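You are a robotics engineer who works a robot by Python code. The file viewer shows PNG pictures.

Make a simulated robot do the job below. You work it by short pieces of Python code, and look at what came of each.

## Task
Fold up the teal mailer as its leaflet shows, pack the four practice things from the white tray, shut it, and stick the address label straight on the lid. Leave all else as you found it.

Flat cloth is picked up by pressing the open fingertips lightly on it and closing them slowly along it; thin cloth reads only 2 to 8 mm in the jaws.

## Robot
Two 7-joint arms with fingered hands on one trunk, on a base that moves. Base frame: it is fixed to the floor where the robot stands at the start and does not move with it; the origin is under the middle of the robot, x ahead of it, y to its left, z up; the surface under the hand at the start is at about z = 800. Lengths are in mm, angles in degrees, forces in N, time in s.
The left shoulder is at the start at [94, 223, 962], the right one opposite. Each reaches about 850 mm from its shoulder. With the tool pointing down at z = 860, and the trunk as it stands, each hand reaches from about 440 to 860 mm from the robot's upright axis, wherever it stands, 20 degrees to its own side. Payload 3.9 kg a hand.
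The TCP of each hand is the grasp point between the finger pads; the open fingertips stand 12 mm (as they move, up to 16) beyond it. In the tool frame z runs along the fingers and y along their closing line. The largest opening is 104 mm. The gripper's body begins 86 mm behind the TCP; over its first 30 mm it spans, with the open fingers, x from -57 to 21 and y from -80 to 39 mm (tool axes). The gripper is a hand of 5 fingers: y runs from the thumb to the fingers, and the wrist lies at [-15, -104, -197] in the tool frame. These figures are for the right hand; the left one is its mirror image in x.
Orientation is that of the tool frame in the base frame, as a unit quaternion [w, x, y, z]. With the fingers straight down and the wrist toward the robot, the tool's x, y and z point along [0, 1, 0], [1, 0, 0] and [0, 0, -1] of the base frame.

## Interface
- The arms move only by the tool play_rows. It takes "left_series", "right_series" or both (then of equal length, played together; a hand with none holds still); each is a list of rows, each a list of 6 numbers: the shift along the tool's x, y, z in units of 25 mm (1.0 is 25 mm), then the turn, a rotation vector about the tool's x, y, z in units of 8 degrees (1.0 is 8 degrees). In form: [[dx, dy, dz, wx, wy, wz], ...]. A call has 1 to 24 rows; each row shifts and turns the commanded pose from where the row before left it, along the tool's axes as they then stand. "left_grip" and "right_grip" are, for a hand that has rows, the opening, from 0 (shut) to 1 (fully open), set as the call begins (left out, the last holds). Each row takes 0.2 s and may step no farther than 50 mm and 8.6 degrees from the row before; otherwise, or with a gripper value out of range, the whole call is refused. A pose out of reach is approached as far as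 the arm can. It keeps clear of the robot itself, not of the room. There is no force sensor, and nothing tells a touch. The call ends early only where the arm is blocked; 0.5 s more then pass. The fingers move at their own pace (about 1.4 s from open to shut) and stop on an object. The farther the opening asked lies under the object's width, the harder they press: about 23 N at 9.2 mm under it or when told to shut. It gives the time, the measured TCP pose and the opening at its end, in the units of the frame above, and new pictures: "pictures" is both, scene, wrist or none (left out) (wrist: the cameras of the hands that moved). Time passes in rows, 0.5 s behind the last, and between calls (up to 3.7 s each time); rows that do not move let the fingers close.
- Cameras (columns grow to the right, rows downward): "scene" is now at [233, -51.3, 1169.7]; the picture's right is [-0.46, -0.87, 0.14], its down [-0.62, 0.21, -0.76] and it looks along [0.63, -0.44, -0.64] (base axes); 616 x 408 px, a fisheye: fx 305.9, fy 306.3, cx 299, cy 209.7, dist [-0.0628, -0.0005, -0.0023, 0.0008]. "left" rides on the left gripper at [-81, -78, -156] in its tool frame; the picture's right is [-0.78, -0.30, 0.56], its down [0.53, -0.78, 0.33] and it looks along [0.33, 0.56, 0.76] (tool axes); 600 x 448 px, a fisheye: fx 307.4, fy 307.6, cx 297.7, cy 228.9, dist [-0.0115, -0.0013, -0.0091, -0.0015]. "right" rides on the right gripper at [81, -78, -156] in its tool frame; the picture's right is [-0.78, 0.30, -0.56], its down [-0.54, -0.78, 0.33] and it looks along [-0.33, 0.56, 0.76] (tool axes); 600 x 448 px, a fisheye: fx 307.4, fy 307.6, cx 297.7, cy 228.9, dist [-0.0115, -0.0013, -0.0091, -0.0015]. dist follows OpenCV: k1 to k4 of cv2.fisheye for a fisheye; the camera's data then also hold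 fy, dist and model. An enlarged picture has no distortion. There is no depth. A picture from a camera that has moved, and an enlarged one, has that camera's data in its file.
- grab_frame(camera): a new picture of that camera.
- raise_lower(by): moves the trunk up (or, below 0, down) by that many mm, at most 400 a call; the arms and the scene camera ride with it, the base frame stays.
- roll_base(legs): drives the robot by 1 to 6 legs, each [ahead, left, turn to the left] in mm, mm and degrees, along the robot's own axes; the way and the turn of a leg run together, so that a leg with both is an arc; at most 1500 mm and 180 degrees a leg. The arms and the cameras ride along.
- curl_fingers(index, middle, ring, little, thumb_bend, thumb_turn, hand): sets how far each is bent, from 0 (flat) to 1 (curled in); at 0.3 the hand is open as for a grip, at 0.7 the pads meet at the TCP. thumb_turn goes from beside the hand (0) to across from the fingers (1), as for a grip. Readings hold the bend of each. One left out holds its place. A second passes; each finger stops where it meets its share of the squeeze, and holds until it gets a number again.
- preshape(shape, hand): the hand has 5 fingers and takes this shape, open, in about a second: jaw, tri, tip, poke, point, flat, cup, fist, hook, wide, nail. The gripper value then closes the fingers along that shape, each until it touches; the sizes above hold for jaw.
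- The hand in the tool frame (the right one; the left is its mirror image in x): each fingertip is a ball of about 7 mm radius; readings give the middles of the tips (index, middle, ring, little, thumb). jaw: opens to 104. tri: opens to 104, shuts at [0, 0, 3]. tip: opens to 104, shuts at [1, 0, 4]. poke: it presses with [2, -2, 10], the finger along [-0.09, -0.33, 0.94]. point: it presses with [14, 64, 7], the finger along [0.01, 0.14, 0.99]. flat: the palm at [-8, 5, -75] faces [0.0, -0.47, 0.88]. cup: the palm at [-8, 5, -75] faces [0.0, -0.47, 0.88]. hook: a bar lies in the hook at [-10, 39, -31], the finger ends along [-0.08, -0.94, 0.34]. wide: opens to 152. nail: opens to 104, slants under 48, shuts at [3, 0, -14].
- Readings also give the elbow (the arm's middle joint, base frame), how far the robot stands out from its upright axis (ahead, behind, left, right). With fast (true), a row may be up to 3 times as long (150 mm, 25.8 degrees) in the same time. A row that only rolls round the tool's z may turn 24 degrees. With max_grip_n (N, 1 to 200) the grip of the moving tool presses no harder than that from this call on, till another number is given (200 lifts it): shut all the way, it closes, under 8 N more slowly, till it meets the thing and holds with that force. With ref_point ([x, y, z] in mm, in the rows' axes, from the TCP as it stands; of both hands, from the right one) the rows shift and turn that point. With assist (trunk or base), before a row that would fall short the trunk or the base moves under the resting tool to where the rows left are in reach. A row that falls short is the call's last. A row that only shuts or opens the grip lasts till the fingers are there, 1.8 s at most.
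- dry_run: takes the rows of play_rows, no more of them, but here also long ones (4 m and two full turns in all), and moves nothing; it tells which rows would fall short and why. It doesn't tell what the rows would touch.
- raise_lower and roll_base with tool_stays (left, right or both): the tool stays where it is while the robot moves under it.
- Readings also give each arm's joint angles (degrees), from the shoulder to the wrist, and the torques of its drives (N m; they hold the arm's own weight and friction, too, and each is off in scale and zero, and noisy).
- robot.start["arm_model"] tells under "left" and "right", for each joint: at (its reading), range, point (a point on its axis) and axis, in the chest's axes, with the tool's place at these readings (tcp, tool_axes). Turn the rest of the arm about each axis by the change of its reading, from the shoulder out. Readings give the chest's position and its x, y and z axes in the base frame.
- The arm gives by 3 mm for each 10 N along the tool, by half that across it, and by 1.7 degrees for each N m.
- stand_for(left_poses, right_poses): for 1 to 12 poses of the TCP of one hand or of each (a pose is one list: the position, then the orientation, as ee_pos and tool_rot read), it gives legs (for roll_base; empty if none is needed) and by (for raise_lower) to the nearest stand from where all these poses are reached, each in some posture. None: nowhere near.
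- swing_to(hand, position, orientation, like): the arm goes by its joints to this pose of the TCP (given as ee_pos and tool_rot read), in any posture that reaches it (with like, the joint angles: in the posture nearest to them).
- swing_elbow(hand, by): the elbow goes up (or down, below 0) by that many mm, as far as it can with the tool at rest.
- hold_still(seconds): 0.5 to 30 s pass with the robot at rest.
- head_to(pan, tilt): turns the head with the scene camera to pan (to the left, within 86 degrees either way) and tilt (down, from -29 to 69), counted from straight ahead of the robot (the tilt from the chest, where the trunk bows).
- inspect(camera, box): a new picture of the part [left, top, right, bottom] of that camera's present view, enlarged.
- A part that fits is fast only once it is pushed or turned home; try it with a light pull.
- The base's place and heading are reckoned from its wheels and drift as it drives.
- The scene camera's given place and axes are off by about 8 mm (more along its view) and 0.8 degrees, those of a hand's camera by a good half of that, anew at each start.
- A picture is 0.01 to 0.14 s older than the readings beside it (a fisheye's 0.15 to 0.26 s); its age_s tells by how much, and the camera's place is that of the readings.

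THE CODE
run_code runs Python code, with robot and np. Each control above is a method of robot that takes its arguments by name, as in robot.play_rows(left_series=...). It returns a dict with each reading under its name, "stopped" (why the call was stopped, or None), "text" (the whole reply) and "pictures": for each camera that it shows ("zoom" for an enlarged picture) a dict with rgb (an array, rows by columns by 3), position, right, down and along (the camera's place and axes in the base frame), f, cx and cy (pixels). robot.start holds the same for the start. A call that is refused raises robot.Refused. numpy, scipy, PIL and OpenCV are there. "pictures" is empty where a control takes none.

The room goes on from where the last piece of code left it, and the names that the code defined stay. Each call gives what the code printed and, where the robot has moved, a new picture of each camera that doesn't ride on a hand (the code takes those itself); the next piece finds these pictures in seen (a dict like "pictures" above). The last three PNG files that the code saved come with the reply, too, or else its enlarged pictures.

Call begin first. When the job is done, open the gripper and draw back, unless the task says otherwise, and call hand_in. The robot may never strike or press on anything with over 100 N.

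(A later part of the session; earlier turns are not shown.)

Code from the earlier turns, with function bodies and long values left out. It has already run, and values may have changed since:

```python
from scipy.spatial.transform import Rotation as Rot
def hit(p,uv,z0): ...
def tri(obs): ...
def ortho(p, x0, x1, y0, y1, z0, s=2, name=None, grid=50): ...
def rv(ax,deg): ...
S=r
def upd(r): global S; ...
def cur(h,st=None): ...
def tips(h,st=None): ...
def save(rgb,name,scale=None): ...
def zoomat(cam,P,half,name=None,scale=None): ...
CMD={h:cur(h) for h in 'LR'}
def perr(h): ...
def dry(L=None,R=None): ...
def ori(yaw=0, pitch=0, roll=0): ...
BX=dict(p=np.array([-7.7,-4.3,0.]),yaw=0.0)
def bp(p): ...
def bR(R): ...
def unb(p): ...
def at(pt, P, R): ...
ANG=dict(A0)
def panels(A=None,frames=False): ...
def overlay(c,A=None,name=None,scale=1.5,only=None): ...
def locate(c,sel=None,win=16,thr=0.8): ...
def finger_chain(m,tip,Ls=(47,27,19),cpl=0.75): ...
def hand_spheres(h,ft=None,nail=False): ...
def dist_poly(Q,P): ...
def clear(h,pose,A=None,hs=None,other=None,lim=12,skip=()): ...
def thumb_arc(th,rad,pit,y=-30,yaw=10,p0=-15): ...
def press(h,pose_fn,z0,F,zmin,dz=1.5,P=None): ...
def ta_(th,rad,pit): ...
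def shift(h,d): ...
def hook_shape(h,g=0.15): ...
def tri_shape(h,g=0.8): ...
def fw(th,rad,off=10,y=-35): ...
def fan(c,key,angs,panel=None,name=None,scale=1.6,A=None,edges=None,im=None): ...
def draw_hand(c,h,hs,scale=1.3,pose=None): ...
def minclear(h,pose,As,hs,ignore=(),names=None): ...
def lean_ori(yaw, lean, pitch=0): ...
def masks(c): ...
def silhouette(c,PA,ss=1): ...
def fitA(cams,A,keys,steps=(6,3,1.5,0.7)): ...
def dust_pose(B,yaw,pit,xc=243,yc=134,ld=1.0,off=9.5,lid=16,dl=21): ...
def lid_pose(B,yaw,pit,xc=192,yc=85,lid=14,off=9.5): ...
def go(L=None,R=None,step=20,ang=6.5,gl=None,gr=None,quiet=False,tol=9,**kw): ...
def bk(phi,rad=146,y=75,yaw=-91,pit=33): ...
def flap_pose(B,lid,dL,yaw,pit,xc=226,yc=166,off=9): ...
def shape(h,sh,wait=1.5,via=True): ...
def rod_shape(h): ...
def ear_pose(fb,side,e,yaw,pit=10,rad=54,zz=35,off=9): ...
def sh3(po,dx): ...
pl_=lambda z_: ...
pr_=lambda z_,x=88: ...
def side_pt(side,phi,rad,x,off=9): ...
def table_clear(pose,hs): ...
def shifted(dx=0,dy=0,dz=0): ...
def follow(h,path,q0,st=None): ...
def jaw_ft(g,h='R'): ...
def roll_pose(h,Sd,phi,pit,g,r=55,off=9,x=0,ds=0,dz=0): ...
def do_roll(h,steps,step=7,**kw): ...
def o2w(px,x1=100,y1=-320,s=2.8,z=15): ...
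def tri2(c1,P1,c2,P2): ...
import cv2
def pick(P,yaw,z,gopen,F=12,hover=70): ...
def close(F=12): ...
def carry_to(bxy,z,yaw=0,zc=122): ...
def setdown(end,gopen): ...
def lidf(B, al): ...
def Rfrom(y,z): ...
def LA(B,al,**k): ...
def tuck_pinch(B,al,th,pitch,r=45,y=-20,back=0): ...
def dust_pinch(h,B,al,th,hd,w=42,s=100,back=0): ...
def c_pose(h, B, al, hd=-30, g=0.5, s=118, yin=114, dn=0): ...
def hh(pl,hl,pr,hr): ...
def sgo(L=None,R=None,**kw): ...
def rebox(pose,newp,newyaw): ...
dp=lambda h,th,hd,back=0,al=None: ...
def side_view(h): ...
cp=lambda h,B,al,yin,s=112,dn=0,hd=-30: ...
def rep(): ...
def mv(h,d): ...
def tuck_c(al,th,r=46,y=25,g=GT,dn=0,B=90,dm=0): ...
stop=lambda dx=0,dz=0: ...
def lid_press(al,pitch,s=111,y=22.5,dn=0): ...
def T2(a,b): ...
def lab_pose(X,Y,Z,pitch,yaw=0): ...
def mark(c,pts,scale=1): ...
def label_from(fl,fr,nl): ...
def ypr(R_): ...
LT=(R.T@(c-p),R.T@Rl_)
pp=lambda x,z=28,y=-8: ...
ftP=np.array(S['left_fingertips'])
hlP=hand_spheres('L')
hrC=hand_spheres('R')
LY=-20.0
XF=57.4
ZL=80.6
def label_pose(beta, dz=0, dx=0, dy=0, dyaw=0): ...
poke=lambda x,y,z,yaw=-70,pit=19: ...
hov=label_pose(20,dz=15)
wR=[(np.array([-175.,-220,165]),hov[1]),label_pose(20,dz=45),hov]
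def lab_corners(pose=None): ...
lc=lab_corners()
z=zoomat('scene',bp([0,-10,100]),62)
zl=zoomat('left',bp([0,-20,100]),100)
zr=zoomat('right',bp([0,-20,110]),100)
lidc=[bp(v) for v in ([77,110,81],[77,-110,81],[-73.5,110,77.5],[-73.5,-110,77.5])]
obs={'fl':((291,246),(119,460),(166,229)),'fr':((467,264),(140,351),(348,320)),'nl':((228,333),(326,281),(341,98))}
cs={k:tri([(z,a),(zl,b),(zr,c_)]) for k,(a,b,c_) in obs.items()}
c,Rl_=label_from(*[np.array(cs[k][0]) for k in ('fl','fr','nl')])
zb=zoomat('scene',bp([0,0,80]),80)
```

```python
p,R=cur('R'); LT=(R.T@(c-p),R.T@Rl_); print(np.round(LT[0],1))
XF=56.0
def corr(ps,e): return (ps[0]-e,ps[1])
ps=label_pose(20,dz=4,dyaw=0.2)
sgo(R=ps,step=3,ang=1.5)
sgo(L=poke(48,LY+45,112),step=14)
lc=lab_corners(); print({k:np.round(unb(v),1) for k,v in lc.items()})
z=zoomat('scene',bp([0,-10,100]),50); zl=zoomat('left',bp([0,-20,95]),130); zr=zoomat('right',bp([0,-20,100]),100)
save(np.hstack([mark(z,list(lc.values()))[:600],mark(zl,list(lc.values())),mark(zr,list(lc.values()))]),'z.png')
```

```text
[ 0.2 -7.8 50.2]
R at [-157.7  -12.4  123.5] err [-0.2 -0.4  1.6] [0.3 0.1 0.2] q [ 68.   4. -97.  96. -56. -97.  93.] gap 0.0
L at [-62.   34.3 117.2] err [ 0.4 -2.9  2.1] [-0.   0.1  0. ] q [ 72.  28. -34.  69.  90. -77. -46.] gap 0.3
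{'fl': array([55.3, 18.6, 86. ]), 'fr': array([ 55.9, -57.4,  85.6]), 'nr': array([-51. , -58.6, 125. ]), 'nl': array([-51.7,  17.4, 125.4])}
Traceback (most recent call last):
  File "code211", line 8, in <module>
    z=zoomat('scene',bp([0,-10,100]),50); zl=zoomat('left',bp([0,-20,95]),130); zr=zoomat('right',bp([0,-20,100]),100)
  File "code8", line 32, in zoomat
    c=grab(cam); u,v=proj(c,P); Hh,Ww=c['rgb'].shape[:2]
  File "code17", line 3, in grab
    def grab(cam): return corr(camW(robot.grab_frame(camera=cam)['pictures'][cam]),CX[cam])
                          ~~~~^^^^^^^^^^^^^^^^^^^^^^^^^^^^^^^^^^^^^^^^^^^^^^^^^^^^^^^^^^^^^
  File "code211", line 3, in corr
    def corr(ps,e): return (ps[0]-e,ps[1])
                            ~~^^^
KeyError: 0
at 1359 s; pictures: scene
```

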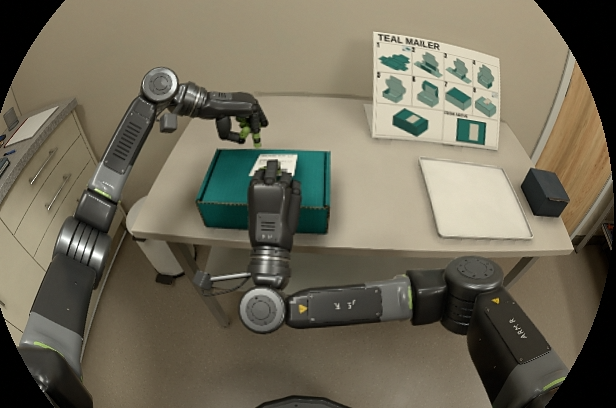

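```python
import linecache
def corr(c,x):
    q=dict(c); M=np.array([c['right'],c['down'],c['along']]).T
    q['position']=c['position']+M@x[:3]; M2=M@Rot.from_rotvec(np.radians(x[3:6])).as_matrix()
    q['right'],q['down'],q['along']=M2.T; return q
lc=lab_corners()
z=zoomat('scene',bp([0,-10,100]),50); zl=zoomat('left',bp([0,-20,95]),130); zr=zoomat('right',bp([0,-20,100]),100)
save(np.hstack([mark(z,list(lc.values()))[:600],mark(zl,list(lc.values())),mark(zr,list(lc.values()))]),'z.png')
```

```text
at 1359 s; pictures: z.png
```

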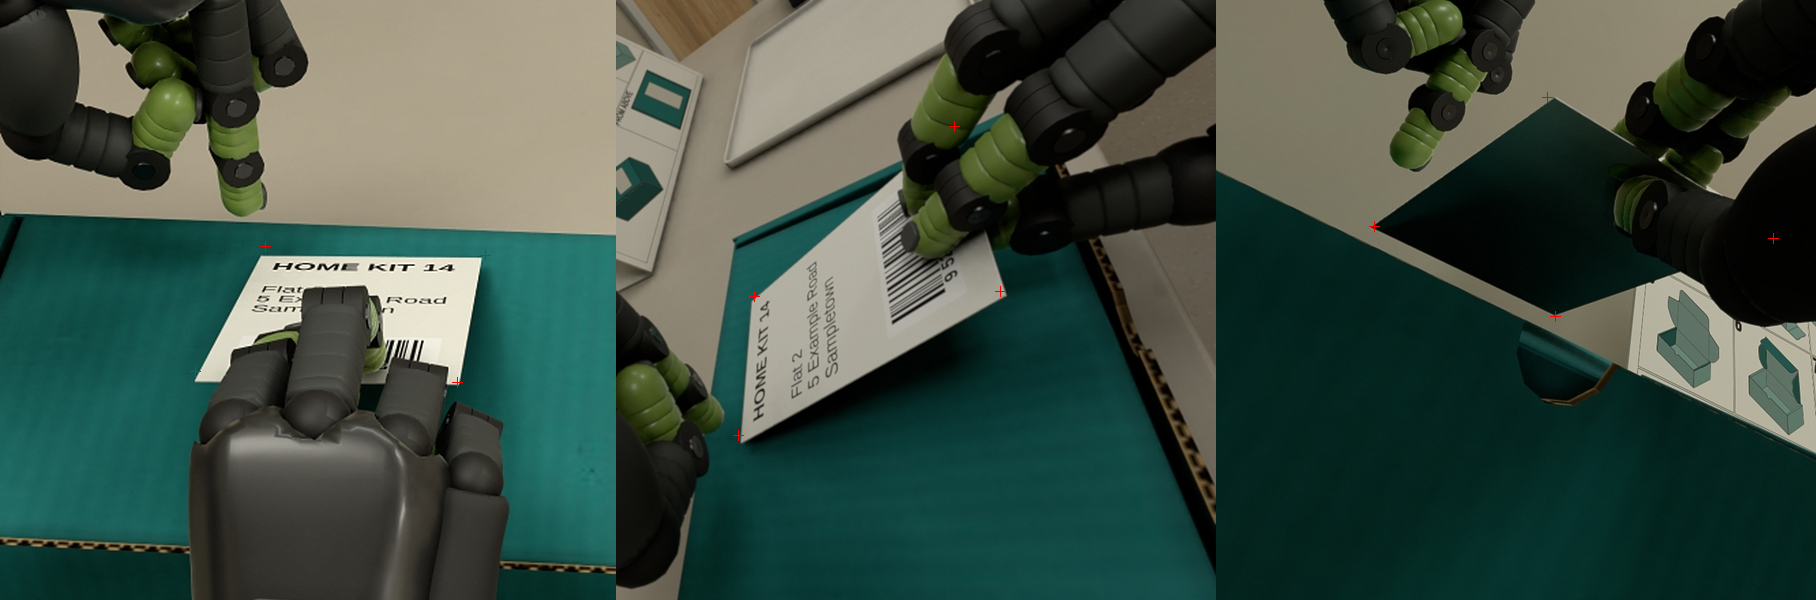

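```python
def measure(obs):
    cs={k:tri([(cc,px) for cc,px in zip((z,zl,zr),v) if px is not None]) for k,v in obs.items()}
    for k,v in cs.items(): print(k,np.round(unb(v[0]),1),np.round(v[1],1))
    c,Rl_=label_from(*[np.array(cs[k][0]) for k in ('fl','fr','nl')])
    print(np.round(unb(c),1),'yaw, nose-down, roll (box)',ypr(rv([0,0,1],BX['yaw']).T@Rl_)); return c,Rl_
c,Rl_=measure({'fl':((261,256),(124,443),(159,227)),'fr':((481,258),(139,296),(340,314)),'nl':((195,381),(391,296),(339,98))})
for px in ((20,215),(200,221),(420,228),(610,235)): print('back',np.round(unb(hit(z,px,81)),1))
print(S['right_fingertips'])
```

```text
fl [53.6 20.  84.8] [1.3 2.1 2. ]
fr [ 54.  -56.3  86.4] [0.5 0.5 0.3]
nl [-53.7  17.2 124.3] [0.7 1.6 1.6]
size 114.3 76.3
[  0.1 -19.6 105.3] yaw, nose-down, roll (box) [ 1.5 20.2 -0.7]
back [ 73.6 110.7  81. ]
back [74.2 45.7 81. ]
back [ 75.2 -32.7  81. ]
back [ 75.4 -99.7  81. ]
[[8.8, 5.1, 3.8], [-9.1, 6.1, 3.2], [-25.5, -3.8, -64.6], [-37.4, -5.0, -70.8], [-0.1, -7.1, 2.5]]
at 1359 s; pictures: none, as the robot has not moved
```

```python
p,R=CMD['R']; sgo(R=(p+rv([0,0,1],BX['yaw'])@np.array([2.0,-0.8,-5.5]),R),step=1.5)
sgo(L=poke(47.5,-17,104),step=10)
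print(np.round(unb(tips('L')[0]),1))
e=unb(tips('L')[0])-np.array([47.5,-19,104])
sgo(L=poke(47.5-e[0],-17-e[1],89.0-e[2]),step=2)
print(np.round(unb(tips('L')[0]),1),perr('L')[0])
lc=lab_corners()
z=zoomat('scene',bp([0,-10,100]),50); zl=zoomat('left',bp([0,-20,95]),130); zr=zoomat('right',bp([0,-20,100]),100)
save(np.hstack([z['rgb'][:600],zl['rgb'],zr['rgb']]),'z.png')
```

```text
R at [-156.3  -12.9  116.7] err [-0.7 -0.1  0.3] [0.4 0.3 0.1] q [ 67.   4. -98.  95. -57. -97.  94.] gap 0.0
L at [-63.   -5.9 109.7] err [-0.8 -1.1  2.6] [0.1 0.1 0. ] q [ 71.  25. -36.  71.  87. -74. -42.] gap 0.3
[ 46.7 -18.1 106.6]
L at [-61.3  -8.7  92.9] err [ 0.  -3.   3.4] [ 0.  -0.1  0.1] q [ 69.  25. -36.  70.  87. -73. -44.] gap 0.3
[ 48.3 -20.9  89.8] [ 0.  -3.   3.4]
at 1364 s; pictures: scene, z.png
```

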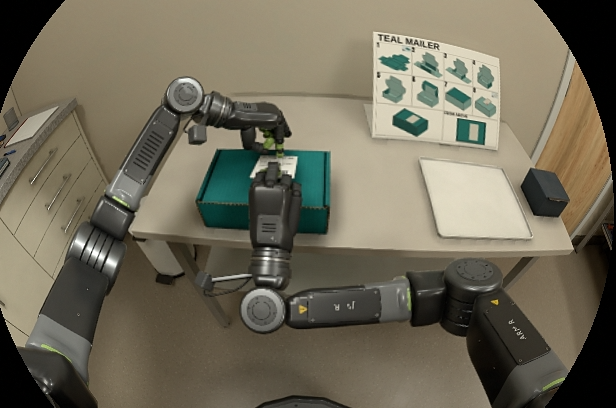

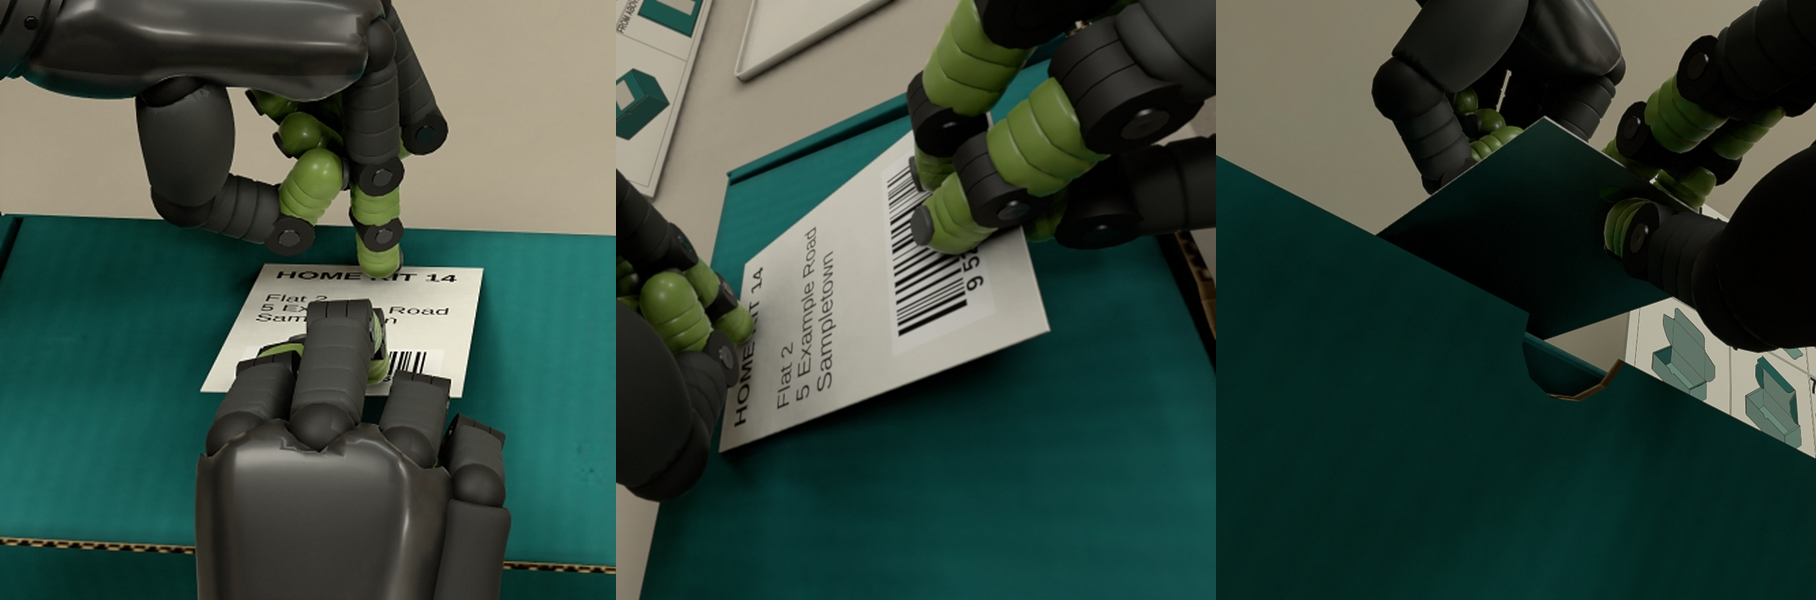

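```python
p,R=CMD['L']; go(L=(p+[0,0,-2],R),step=1)
print(np.round(unb(tips('L')[0]),1),perr('L')[0])
go(R=CMD['R'],gr=0.10); upd(robot.hold_still(seconds=0.8))
print(S['right_finger_gap'],[np.round(unb(tips('R')[i]),1) for i in (0,1,4)],np.round(unb(tips('L')[0]),1),perr('L')[0])
z=zoomat('scene',bp([0,-10,100]),50); zl=zoomat('left',bp([0,-20,95]),130); zr=zoomat('right',bp([0,-20,100]),100)
save(np.hstack([z['rgb'][:600],zl['rgb'],zr['rgb']]),'z.png')
```

```text
L at [-60.8  -8.9  91.5] err [ 0.5 -3.3  4. ] [-0.2 -0.1  0.2] q [ 69.  25. -36.  70.  87. -73. -44.] gap 0.3
[ 50.2 -20.5  88.2] [ 0.5 -3.3  4. ]
R at [-156.4  -13.1  116.8] err [-0.9 -0.3  0.4] [0.4 0.2 0.2] q [ 67.   4. -98.  95. -56. -97.  94.] gap 11.5
11.5 [array([-37.9, -13.4, 128.1]), array([-37.7, -29.1, 128.9]), array([-44.1, -21.4, 101.5])] [ 50.  -22.1  88.9] [-0.4 -2.6  4. ]
at 1367 s; pictures: scene, z.png
```

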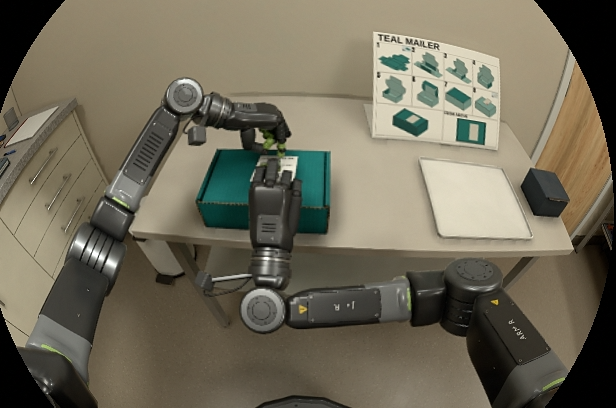

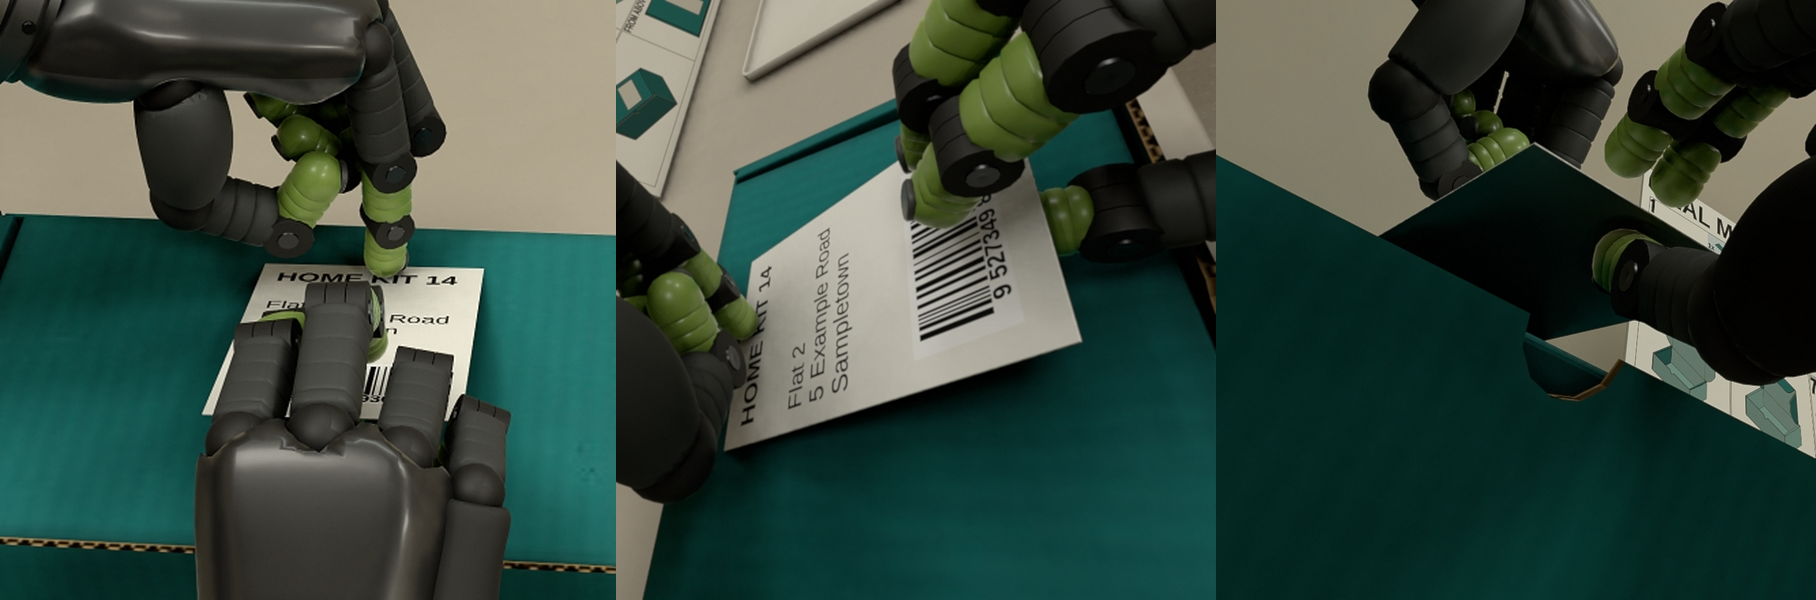

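```python
ftn=np.array(S['right_fingertips']); hr_=hand_spheres('R')
Rb0=rv([0,0,1],BX['yaw']).T@CMD['R'][1]
def thp(x,z,dp_): return at(ftn[4],[x,-21.4,z],rv([0,1,0],dp_)@Rb0)
print(np.round(thp(-44,101.5,0)[1][:,2],2),np.round(thp(-44,101.5,20)[1][:,2],2))
ws=[thp(-45,98,10),thp(-48,92,24),thp(-58,91.5,24),thp(-70,92,24),thp(-85,98,24),thp(-125,125,20)]
for w in ws: print(clear('R',w,ANG,hr_,lim=9)[:4],hh(cur('L'),hlP,w,hr_))
print(dry(R=ws))
```

```text
[ 1.   0.  -0.2] [ 0.8  0.  -0.5]
[(5, 'thumb2', 'F'), (6, 'thumb2', 'lid'), (6, 'thumb3', 'lid'), (7, 'thumb2', 'tuck')] (51.5, 'thumb2', 'index3')
[(5, 'thumb3', 'lid'), (6, 'thumb2', 'F'), (6, 'thumb2', 'lid'), (6, 'thumb2', 'tuck')] (49.3, 'thumb2', 'index3')
[(4, 'thumb2', 'F'), (4, 'thumb3', 'F'), (5, 'thumb3', 'lid'), (5, 'thumb3', 'tuck')] (58.3, 'thumb2', 'index3')
[(4, 'thumb3', 'F'), (5, 'thumb3', 'lid'), (6, 'thumb3', 'tuck')] (68.9, 'thumb2', 'index3')
[] (74.2, 'cam', 'index1')
[] (77.9, 'cam', 'index2')
every row is in reach
right fingertips at the last pose, as now bent (base frame): [[562.0, 117.0, 948.0], [557.0, 101.0, 949.0], [493.0, 107.0, 964.0], [484.0, 98.0, 965.0], [545.0, 114.0, 926.0]]
at 1367 s; pictures: scene
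```

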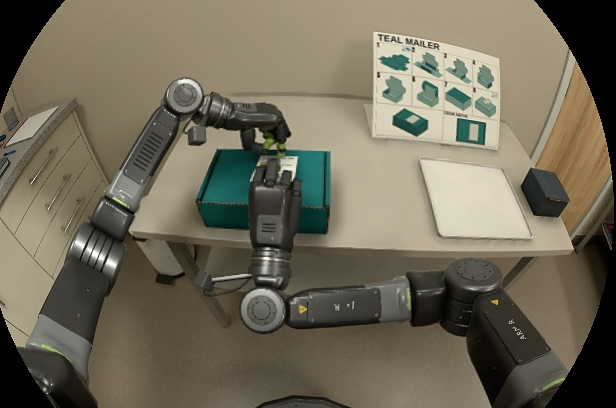

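```python
p,R=CMD['L']
sgo(R=ws[:2],L=[(p+[0,0,-0.4],R),(p+[0,0,-1.0],R)],step=2,ang=2.5)
z1=zoomat('left',bp([0,-20,90]),130)
sgo(R=ws[2:5],step=2.5)
z2=zoomat('left',bp([0,-20,90]),130)
sgo(R=ws[5],step=10)
z=zoomat('scene',bp([0,-10,85]),60)
print(np.round(unb(tips('L')[0]),1),perr('L')[0])
save(np.hstack([z1['rgb'],z2['rgb'],z['rgb'][:600]]),'z.png')
```

```text
L at [-61.   -9.9  90.5] err [ 0.3 -4.3  4. ] [-0.3 -0.2  0.1] q [ 69.  24. -36.  70.  87. -73. -44.] gap 0.3
R at [-154.   -12.9  107.5] err [ 0.1 -0.   1.5] [-0.  0.  0.] q [ 67.   4. -85. 104. -32. -96.  80.] gap 11.5
R at [-191.2  -13.9  113.8] err [-0.1 -0.4  1.8] [0.1 0.1 0.1] q [  66.    3.  -87.  110.  -34. -102.   78.] gap 10.9
R at [-231.7  -15.7  141.2] err [ 0.4 -1.5  1.8] [0.3 0.4 0.3] q [  61.    1.  -85.  116.  -44. -105.   69.] gap 11.6
[ 47.4 -17.4  87.3] [ 0.1 -4.5  3.5]
at 1375 s; pictures: scene, z.png
```

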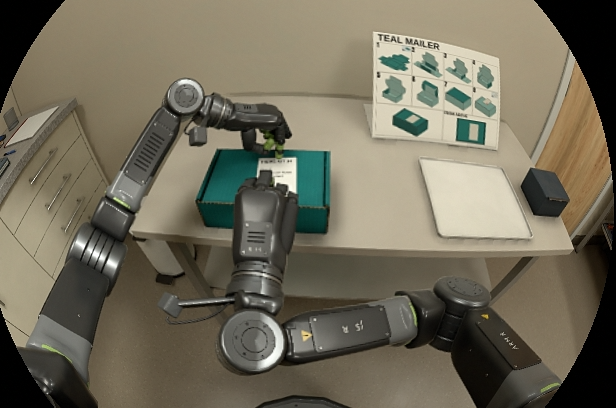

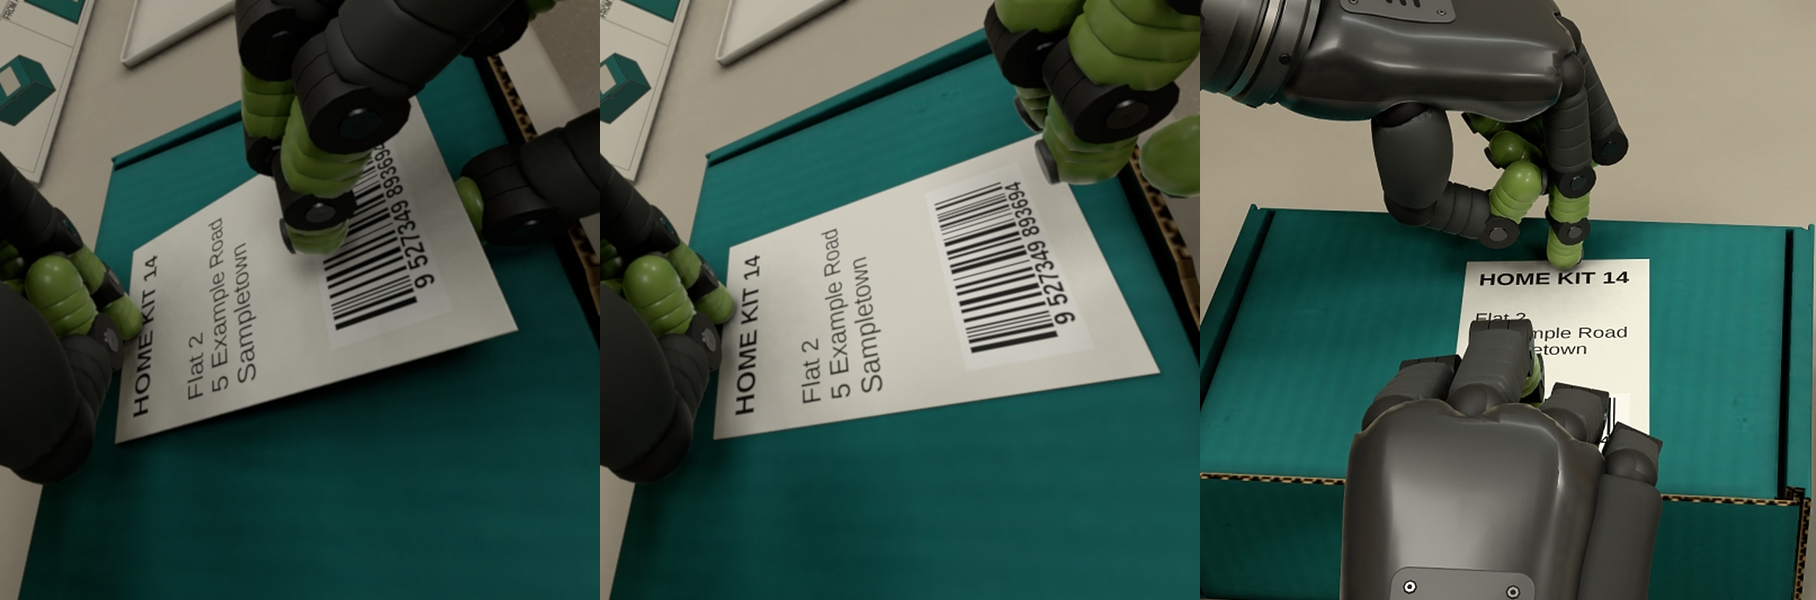

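```python
tgt=(np.array([-230.,-260,190]),ori(25,25))
sgo(R=[(np.array([-215.,-120,180]),ori(10,45)),tgt],step=20)
def top(name='ortho.png'):
    zb=zoomat('scene',bp([0,0,80]),75)
    xs=np.arange(95,-95,-0.2); ys=np.arange(135,-135,-0.2)
    G=np.stack(np.meshgrid(xs,ys,indexing='ij'),-1)
    Pw=BX['p']+np.concatenate([G,(79.5+G[...,:1]*0.02)],-1)@rv([0,0,1],BX['yaw']).T
    d=Pw-zb['position']; u=zb['cx']+zb['f']*(d@zb['right'])/(d@zb['along']); v=zb['cy']+zb['f']*(d@zb['down'])/(d@zb['along'])
    im=cv2.remap(np.ascontiguousarray(zb['rgb']),u.astype(np.float32),v.astype(np.float32),cv2.INTER_CUBIC)
    g=im.astype(int); white=((g.min(2)>165)&(g[...,0]>195)).astype(np.uint8); white[:110]=0
    white=cv2.morphologyEx(white,cv2.MORPH_CLOSE,np.ones((25,25),np.uint8))
    cnt=max(cv2.findContours(white,cv2.RETR_EXTERNAL,cv2.CHAIN_APPROX_NONE)[0],key=cv2.contourArea)
    rect=cv2.minAreaRect(cnt); bx=cv2.boxPoints(rect)
    print('label corners',[(round(95-b[1]*0.2,1),round(135-b[0]*0.2,1)) for b in bx],'angle',round(rect[2],2))
    out=im.copy(); cv2.polylines(out,[bx.astype(np.int32)],True,(255,0,0),1)
    save(out,name); return im
im=top()
```

```text
R at [-231.5 -260.4  188.9] err [-1.5 -0.4 -1.1] [ 0.4  0.2 -0.2] q [ 60.  52. -30. 139.  50. -80.  42.] gap 11.6
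label corners [(np.float32(44.7), np.float32(21.0)), (np.float32(51.0), np.float32(-54.1)), (np.float32(-62.9), np.float32(-63.8)), (np.float32(-69.3), np.float32(11.4))] angle 85.15
at 1379 s; pictures: scene, ortho.png
```

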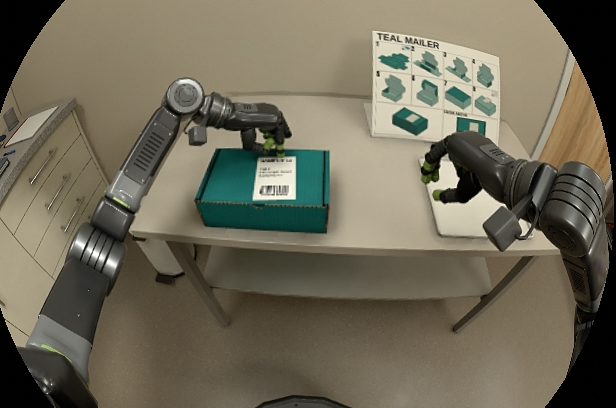

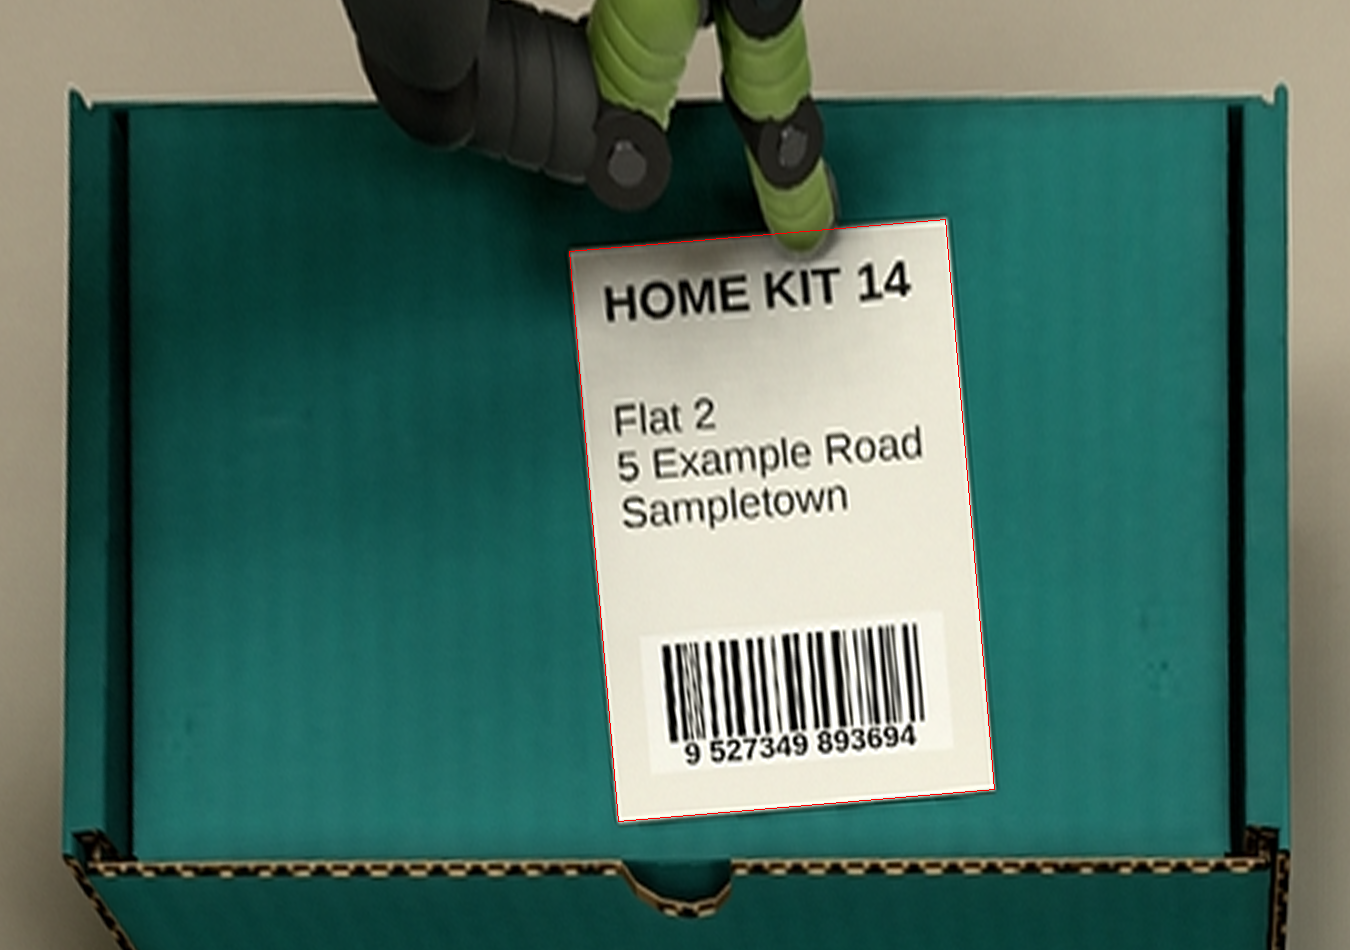

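```python
go(L=mv('L',[2.5,-2.5,0]),step=1)
print(np.round(unb(tips('L')[0]),1),perr('L')[0])
im=top()
```

```text
L at [-60.3 -11.8  89.5] err [-1.6 -3.8  3. ] [-0.1 -0.1  0.2] q [ 69.  24. -36.  69.  86. -73. -45.] gap 0.3
[ 50.5 -23.3  87. ] [-1.6 -3.8  3. ]
label corners [(np.float32(44.9), np.float32(21.0)), (np.float32(51.1), np.float32(-54.2)), (np.float32(-63.0), np.float32(-63.7)), (np.float32(-69.2), np.float32(11.5))] angle 85.24
at 1380 s; pictures: scene, ortho.png
```

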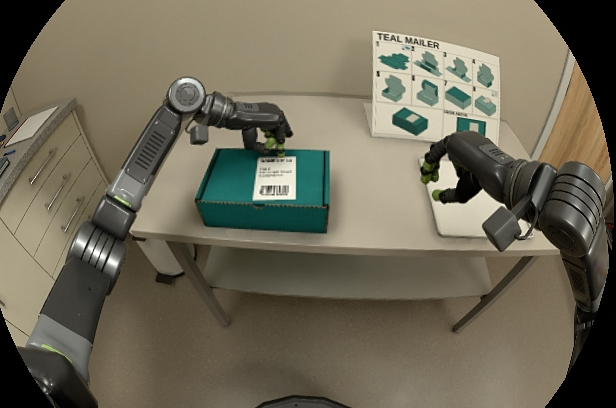

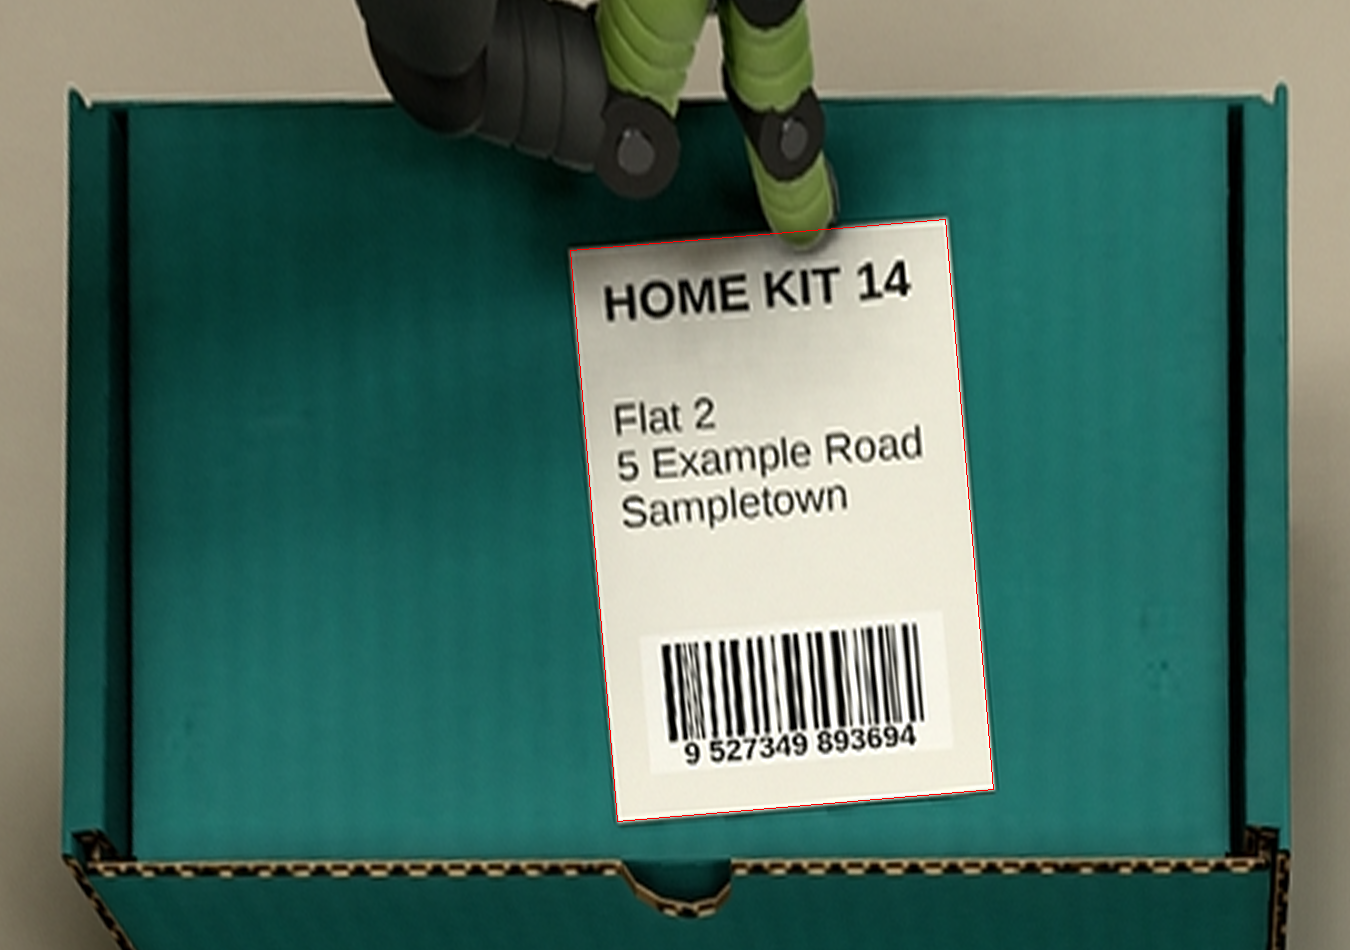

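```python
go(L=mv('L',[0.5,-4,0]),step=1)
print(np.round(unb(tips('L')[0]),1),perr('L')[0])
im=top()
z1=zoomat('left',bp([-60,10,79]),45); z2=zoomat('left',bp([45,15,80]),50); z3=zoomat('right',bp([-40,-60,80]),45)
save(np.hstack([z1['rgb'],z2['rgb'],z3['rgb']]),'z.png')
```

```text
L at [-59.6 -16.2  89.2] err [-1.4 -4.1  2.7] [-0.1 -0.1  0.2] q [ 70.  24. -36.  69.  86. -73. -44.] gap 0.3
[ 51.9 -29.4  87. ] [-1.4 -4.1  2.7]
label corners [(np.float32(44.7), np.float32(20.8)), (np.float32(51.0), np.float32(-54.3)), (np.float32(-63.0), np.float32(-63.8)), (np.float32(-69.3), np.float32(11.4))] angle 85.26
at 1382 s; pictures: scene, ortho.png, z.png
```

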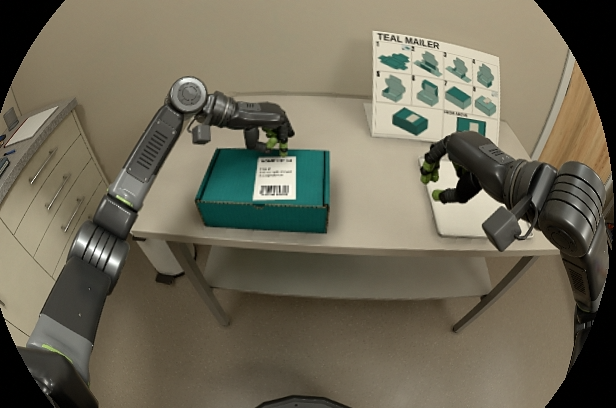

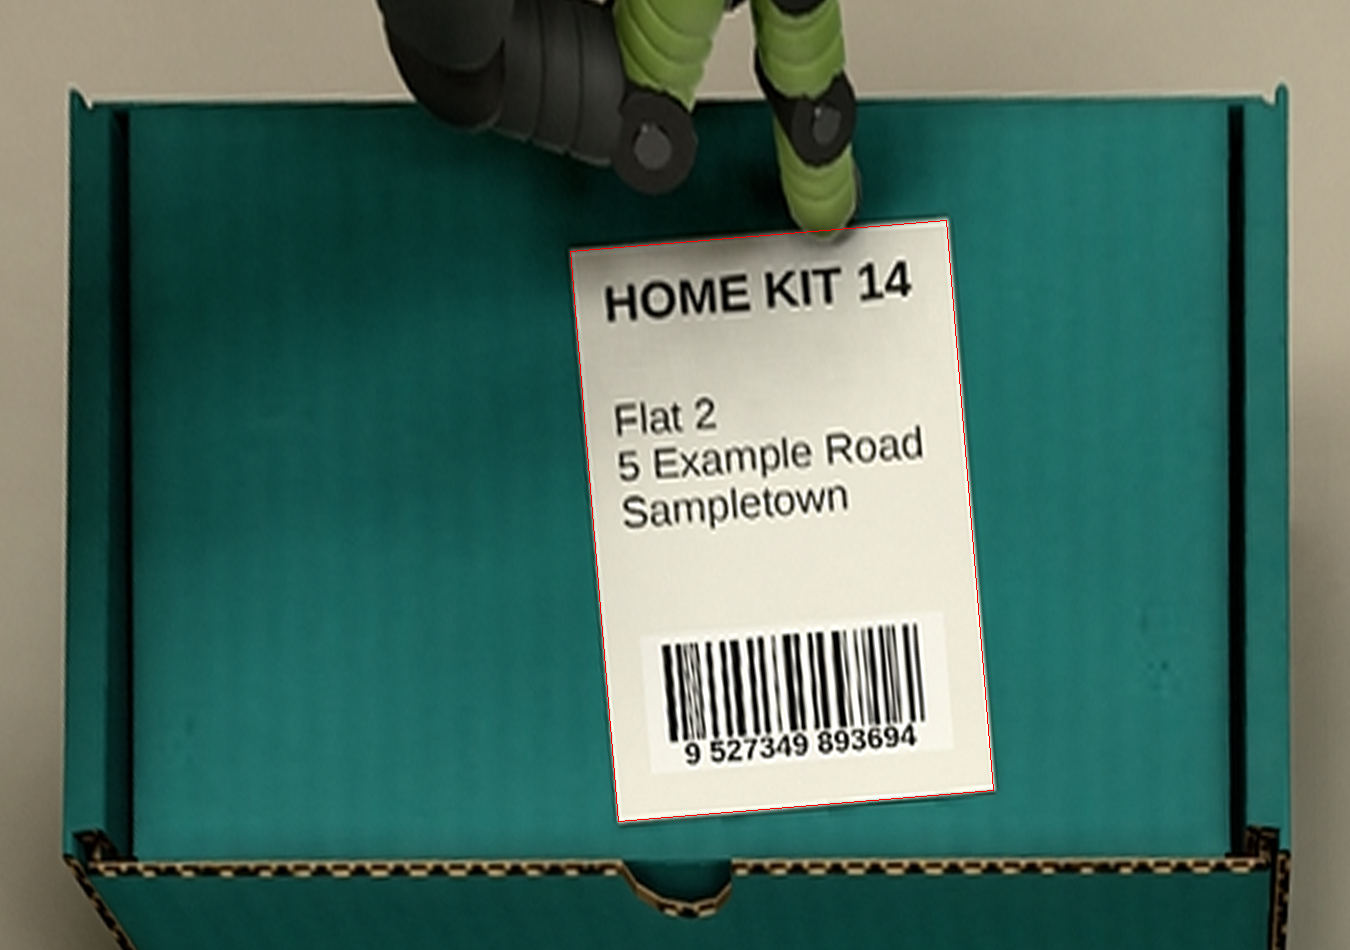

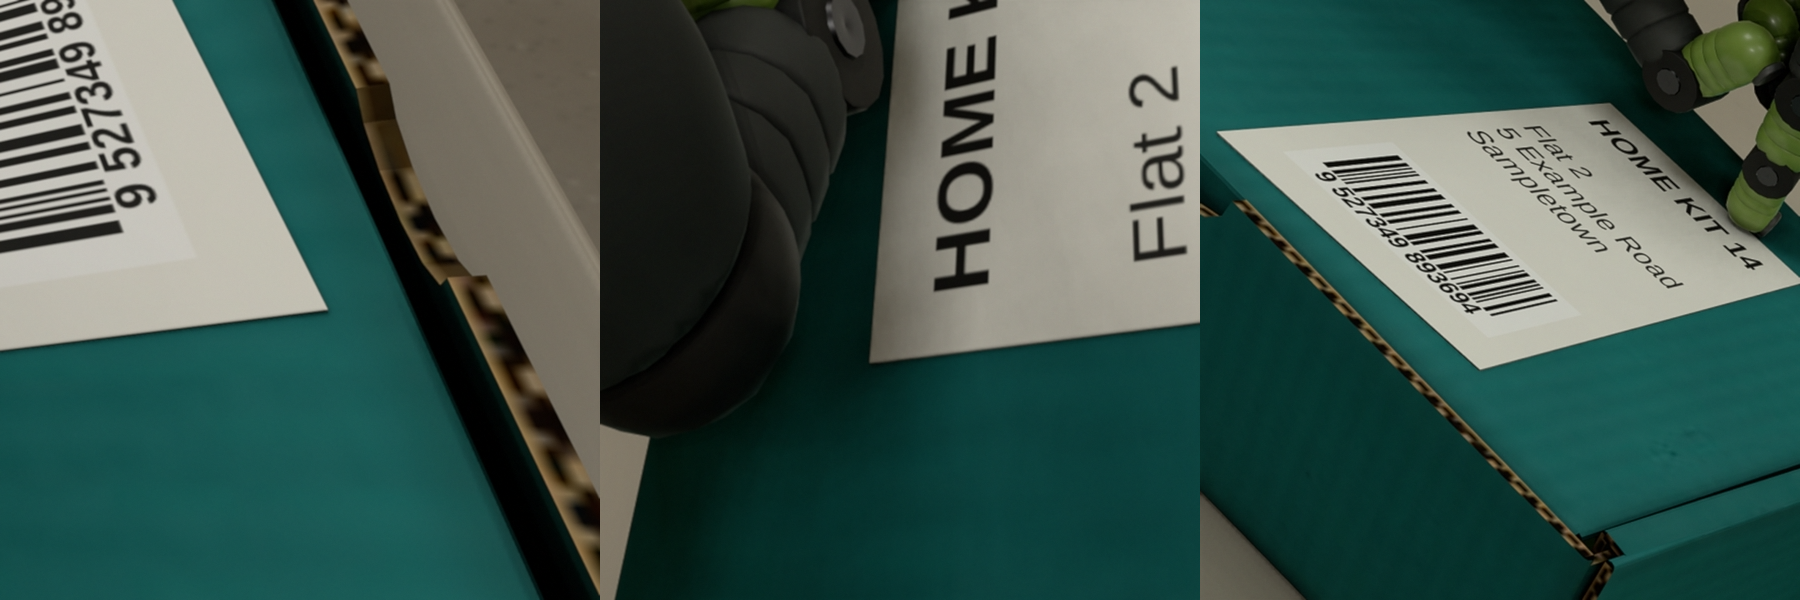

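```python
go(L=mv('L',[0,0,12]),step=3)
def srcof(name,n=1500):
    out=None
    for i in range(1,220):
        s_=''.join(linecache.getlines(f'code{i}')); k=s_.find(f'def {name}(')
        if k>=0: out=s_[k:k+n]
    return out
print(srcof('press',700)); print('....'); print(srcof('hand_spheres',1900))
z1=zoomat('right',tips('L')[0],16); z2=zoomat('scene',tips('L')[0],14)
save(np.hstack([z1['rgb'],z2['rgb'][:600]]),'z.png')
print(np.round(unb(tips('L')[0]),1))
```

```text
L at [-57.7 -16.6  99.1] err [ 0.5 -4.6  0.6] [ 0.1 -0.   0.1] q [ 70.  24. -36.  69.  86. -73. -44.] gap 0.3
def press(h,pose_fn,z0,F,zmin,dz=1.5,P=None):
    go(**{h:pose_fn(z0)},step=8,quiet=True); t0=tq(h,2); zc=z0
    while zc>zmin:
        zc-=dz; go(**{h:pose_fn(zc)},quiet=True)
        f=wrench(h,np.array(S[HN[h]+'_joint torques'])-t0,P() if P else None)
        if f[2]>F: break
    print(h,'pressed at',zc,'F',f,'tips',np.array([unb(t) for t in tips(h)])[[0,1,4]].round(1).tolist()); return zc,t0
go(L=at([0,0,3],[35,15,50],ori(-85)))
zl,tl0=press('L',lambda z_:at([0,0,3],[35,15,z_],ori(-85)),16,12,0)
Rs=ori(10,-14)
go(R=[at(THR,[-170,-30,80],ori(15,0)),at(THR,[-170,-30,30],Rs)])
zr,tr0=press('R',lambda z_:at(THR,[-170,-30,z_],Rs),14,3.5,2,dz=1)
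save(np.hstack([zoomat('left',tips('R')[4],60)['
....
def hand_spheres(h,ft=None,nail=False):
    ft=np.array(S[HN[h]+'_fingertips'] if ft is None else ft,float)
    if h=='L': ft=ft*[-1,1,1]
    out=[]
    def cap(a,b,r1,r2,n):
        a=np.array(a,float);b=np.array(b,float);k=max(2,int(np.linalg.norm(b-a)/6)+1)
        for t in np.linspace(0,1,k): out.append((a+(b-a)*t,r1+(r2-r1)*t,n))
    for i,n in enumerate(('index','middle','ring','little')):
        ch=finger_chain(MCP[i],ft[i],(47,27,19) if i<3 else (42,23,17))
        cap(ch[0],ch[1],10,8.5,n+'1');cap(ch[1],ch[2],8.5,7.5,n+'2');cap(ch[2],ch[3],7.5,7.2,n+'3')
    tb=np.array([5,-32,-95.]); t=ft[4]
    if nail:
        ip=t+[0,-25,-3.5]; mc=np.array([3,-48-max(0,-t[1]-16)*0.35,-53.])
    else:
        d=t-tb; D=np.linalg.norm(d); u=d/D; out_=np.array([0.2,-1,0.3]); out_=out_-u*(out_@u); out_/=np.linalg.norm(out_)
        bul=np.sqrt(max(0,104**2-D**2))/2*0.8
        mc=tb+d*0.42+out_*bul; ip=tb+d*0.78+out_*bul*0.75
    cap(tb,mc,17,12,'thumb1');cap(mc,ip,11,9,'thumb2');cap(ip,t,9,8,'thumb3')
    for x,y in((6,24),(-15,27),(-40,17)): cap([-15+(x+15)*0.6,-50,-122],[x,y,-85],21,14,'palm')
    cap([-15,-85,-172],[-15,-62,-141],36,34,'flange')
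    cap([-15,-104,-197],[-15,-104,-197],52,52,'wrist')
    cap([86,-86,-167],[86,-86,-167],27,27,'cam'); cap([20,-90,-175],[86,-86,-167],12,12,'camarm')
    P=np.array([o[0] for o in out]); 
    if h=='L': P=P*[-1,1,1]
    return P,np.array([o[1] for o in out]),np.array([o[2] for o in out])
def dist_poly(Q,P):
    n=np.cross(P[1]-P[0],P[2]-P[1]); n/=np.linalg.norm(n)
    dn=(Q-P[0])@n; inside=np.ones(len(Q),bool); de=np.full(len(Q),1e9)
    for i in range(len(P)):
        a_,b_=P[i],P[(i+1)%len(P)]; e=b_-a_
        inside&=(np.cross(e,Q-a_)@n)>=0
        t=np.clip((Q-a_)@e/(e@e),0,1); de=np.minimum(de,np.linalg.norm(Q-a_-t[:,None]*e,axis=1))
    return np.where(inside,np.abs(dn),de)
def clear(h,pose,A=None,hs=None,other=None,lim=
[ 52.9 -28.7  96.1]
at 1384 s; pictures: scene, z.png
```

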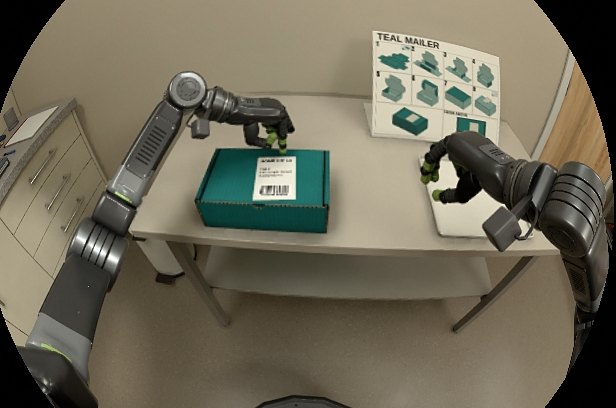

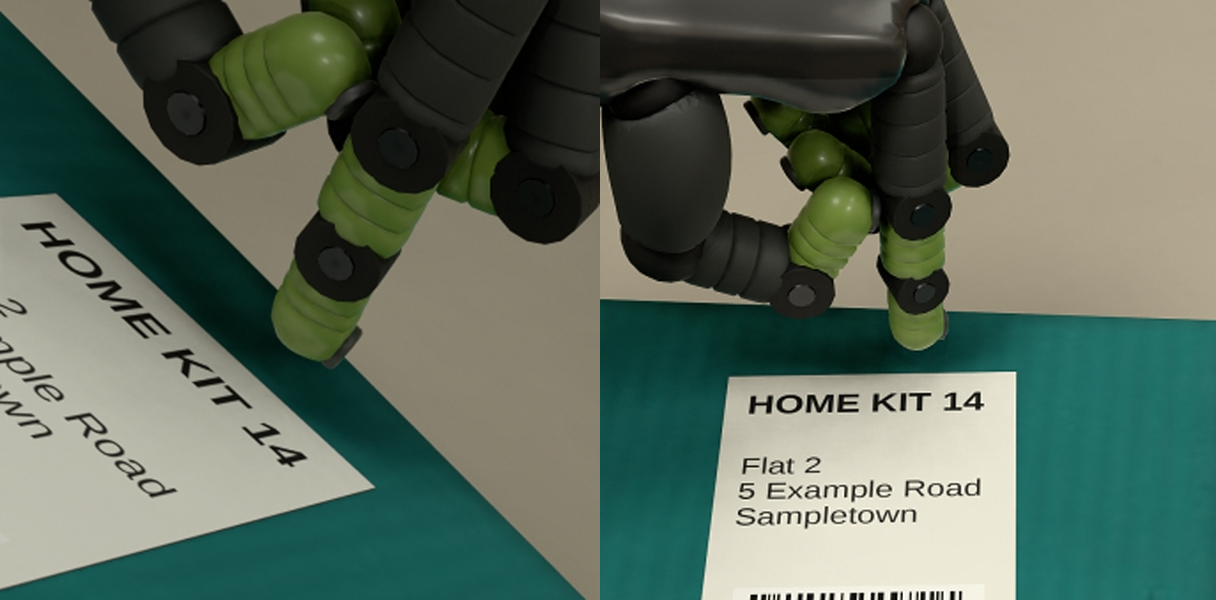

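```python
sgo(L=poke(40,140,140),step=15)
go(R=CMD['R'],gr=0.3,max_grip_n=200); upd(robot.hold_still(seconds=0.8))
ftn=np.array(S['right_fingertips']); hr_=hand_spheres('R')
Rn=ori(92,26)
th=lambda x,y,z_: at(ftn[4],[x,y,z_],Rn)
print(clear('R',th(-52,-73,87),ANG,hr_,lim=14)[:6])
sgo(R=[th(-52,-150,150),th(-52,-73,110),th(-52,-73,93)],step=14)
print(np.round(unb(tips('R')[4]),1),perr('R')[0])
z1=zoomat('scene',tips('R')[4],16); z2=zoomat('right',tips('R')[4],40); z3=zoomat('left',tips('R')[4],30)
save(np.hstack([z1['rgb'][:600],z2['rgb'],z3['rgb']]),'z.png')
```

```text
L at [-73.9 148.7 142.8] err [-1.4 -3.4 -0.3] [-0.1 -0.1  0.2] q [ 74.  37. -28.  62.  96. -87. -55.] gap 0.3
R at [-230.4 -260.9  190.9] err [-0.4 -0.9  0.9] [ 0.3  0.1 -0. ] q [ 59.  52. -30. 139.  50. -80.  41.] gap 30.6
[(0, 'thumb3', 'lid'), (12, 'thumb2', 'lid')]
R at [-165.5  -45.5  106.5] err [-0.7 -0.4  0.6] [0.4 0.2 0.1] q [ 67.  15. -43.  80.  96. -71. -46.] gap 30.6
[-52.7 -73.3  93.4] [-0.7 -0.4  0.6]
at 1395 s; pictures: scene, z.png
```

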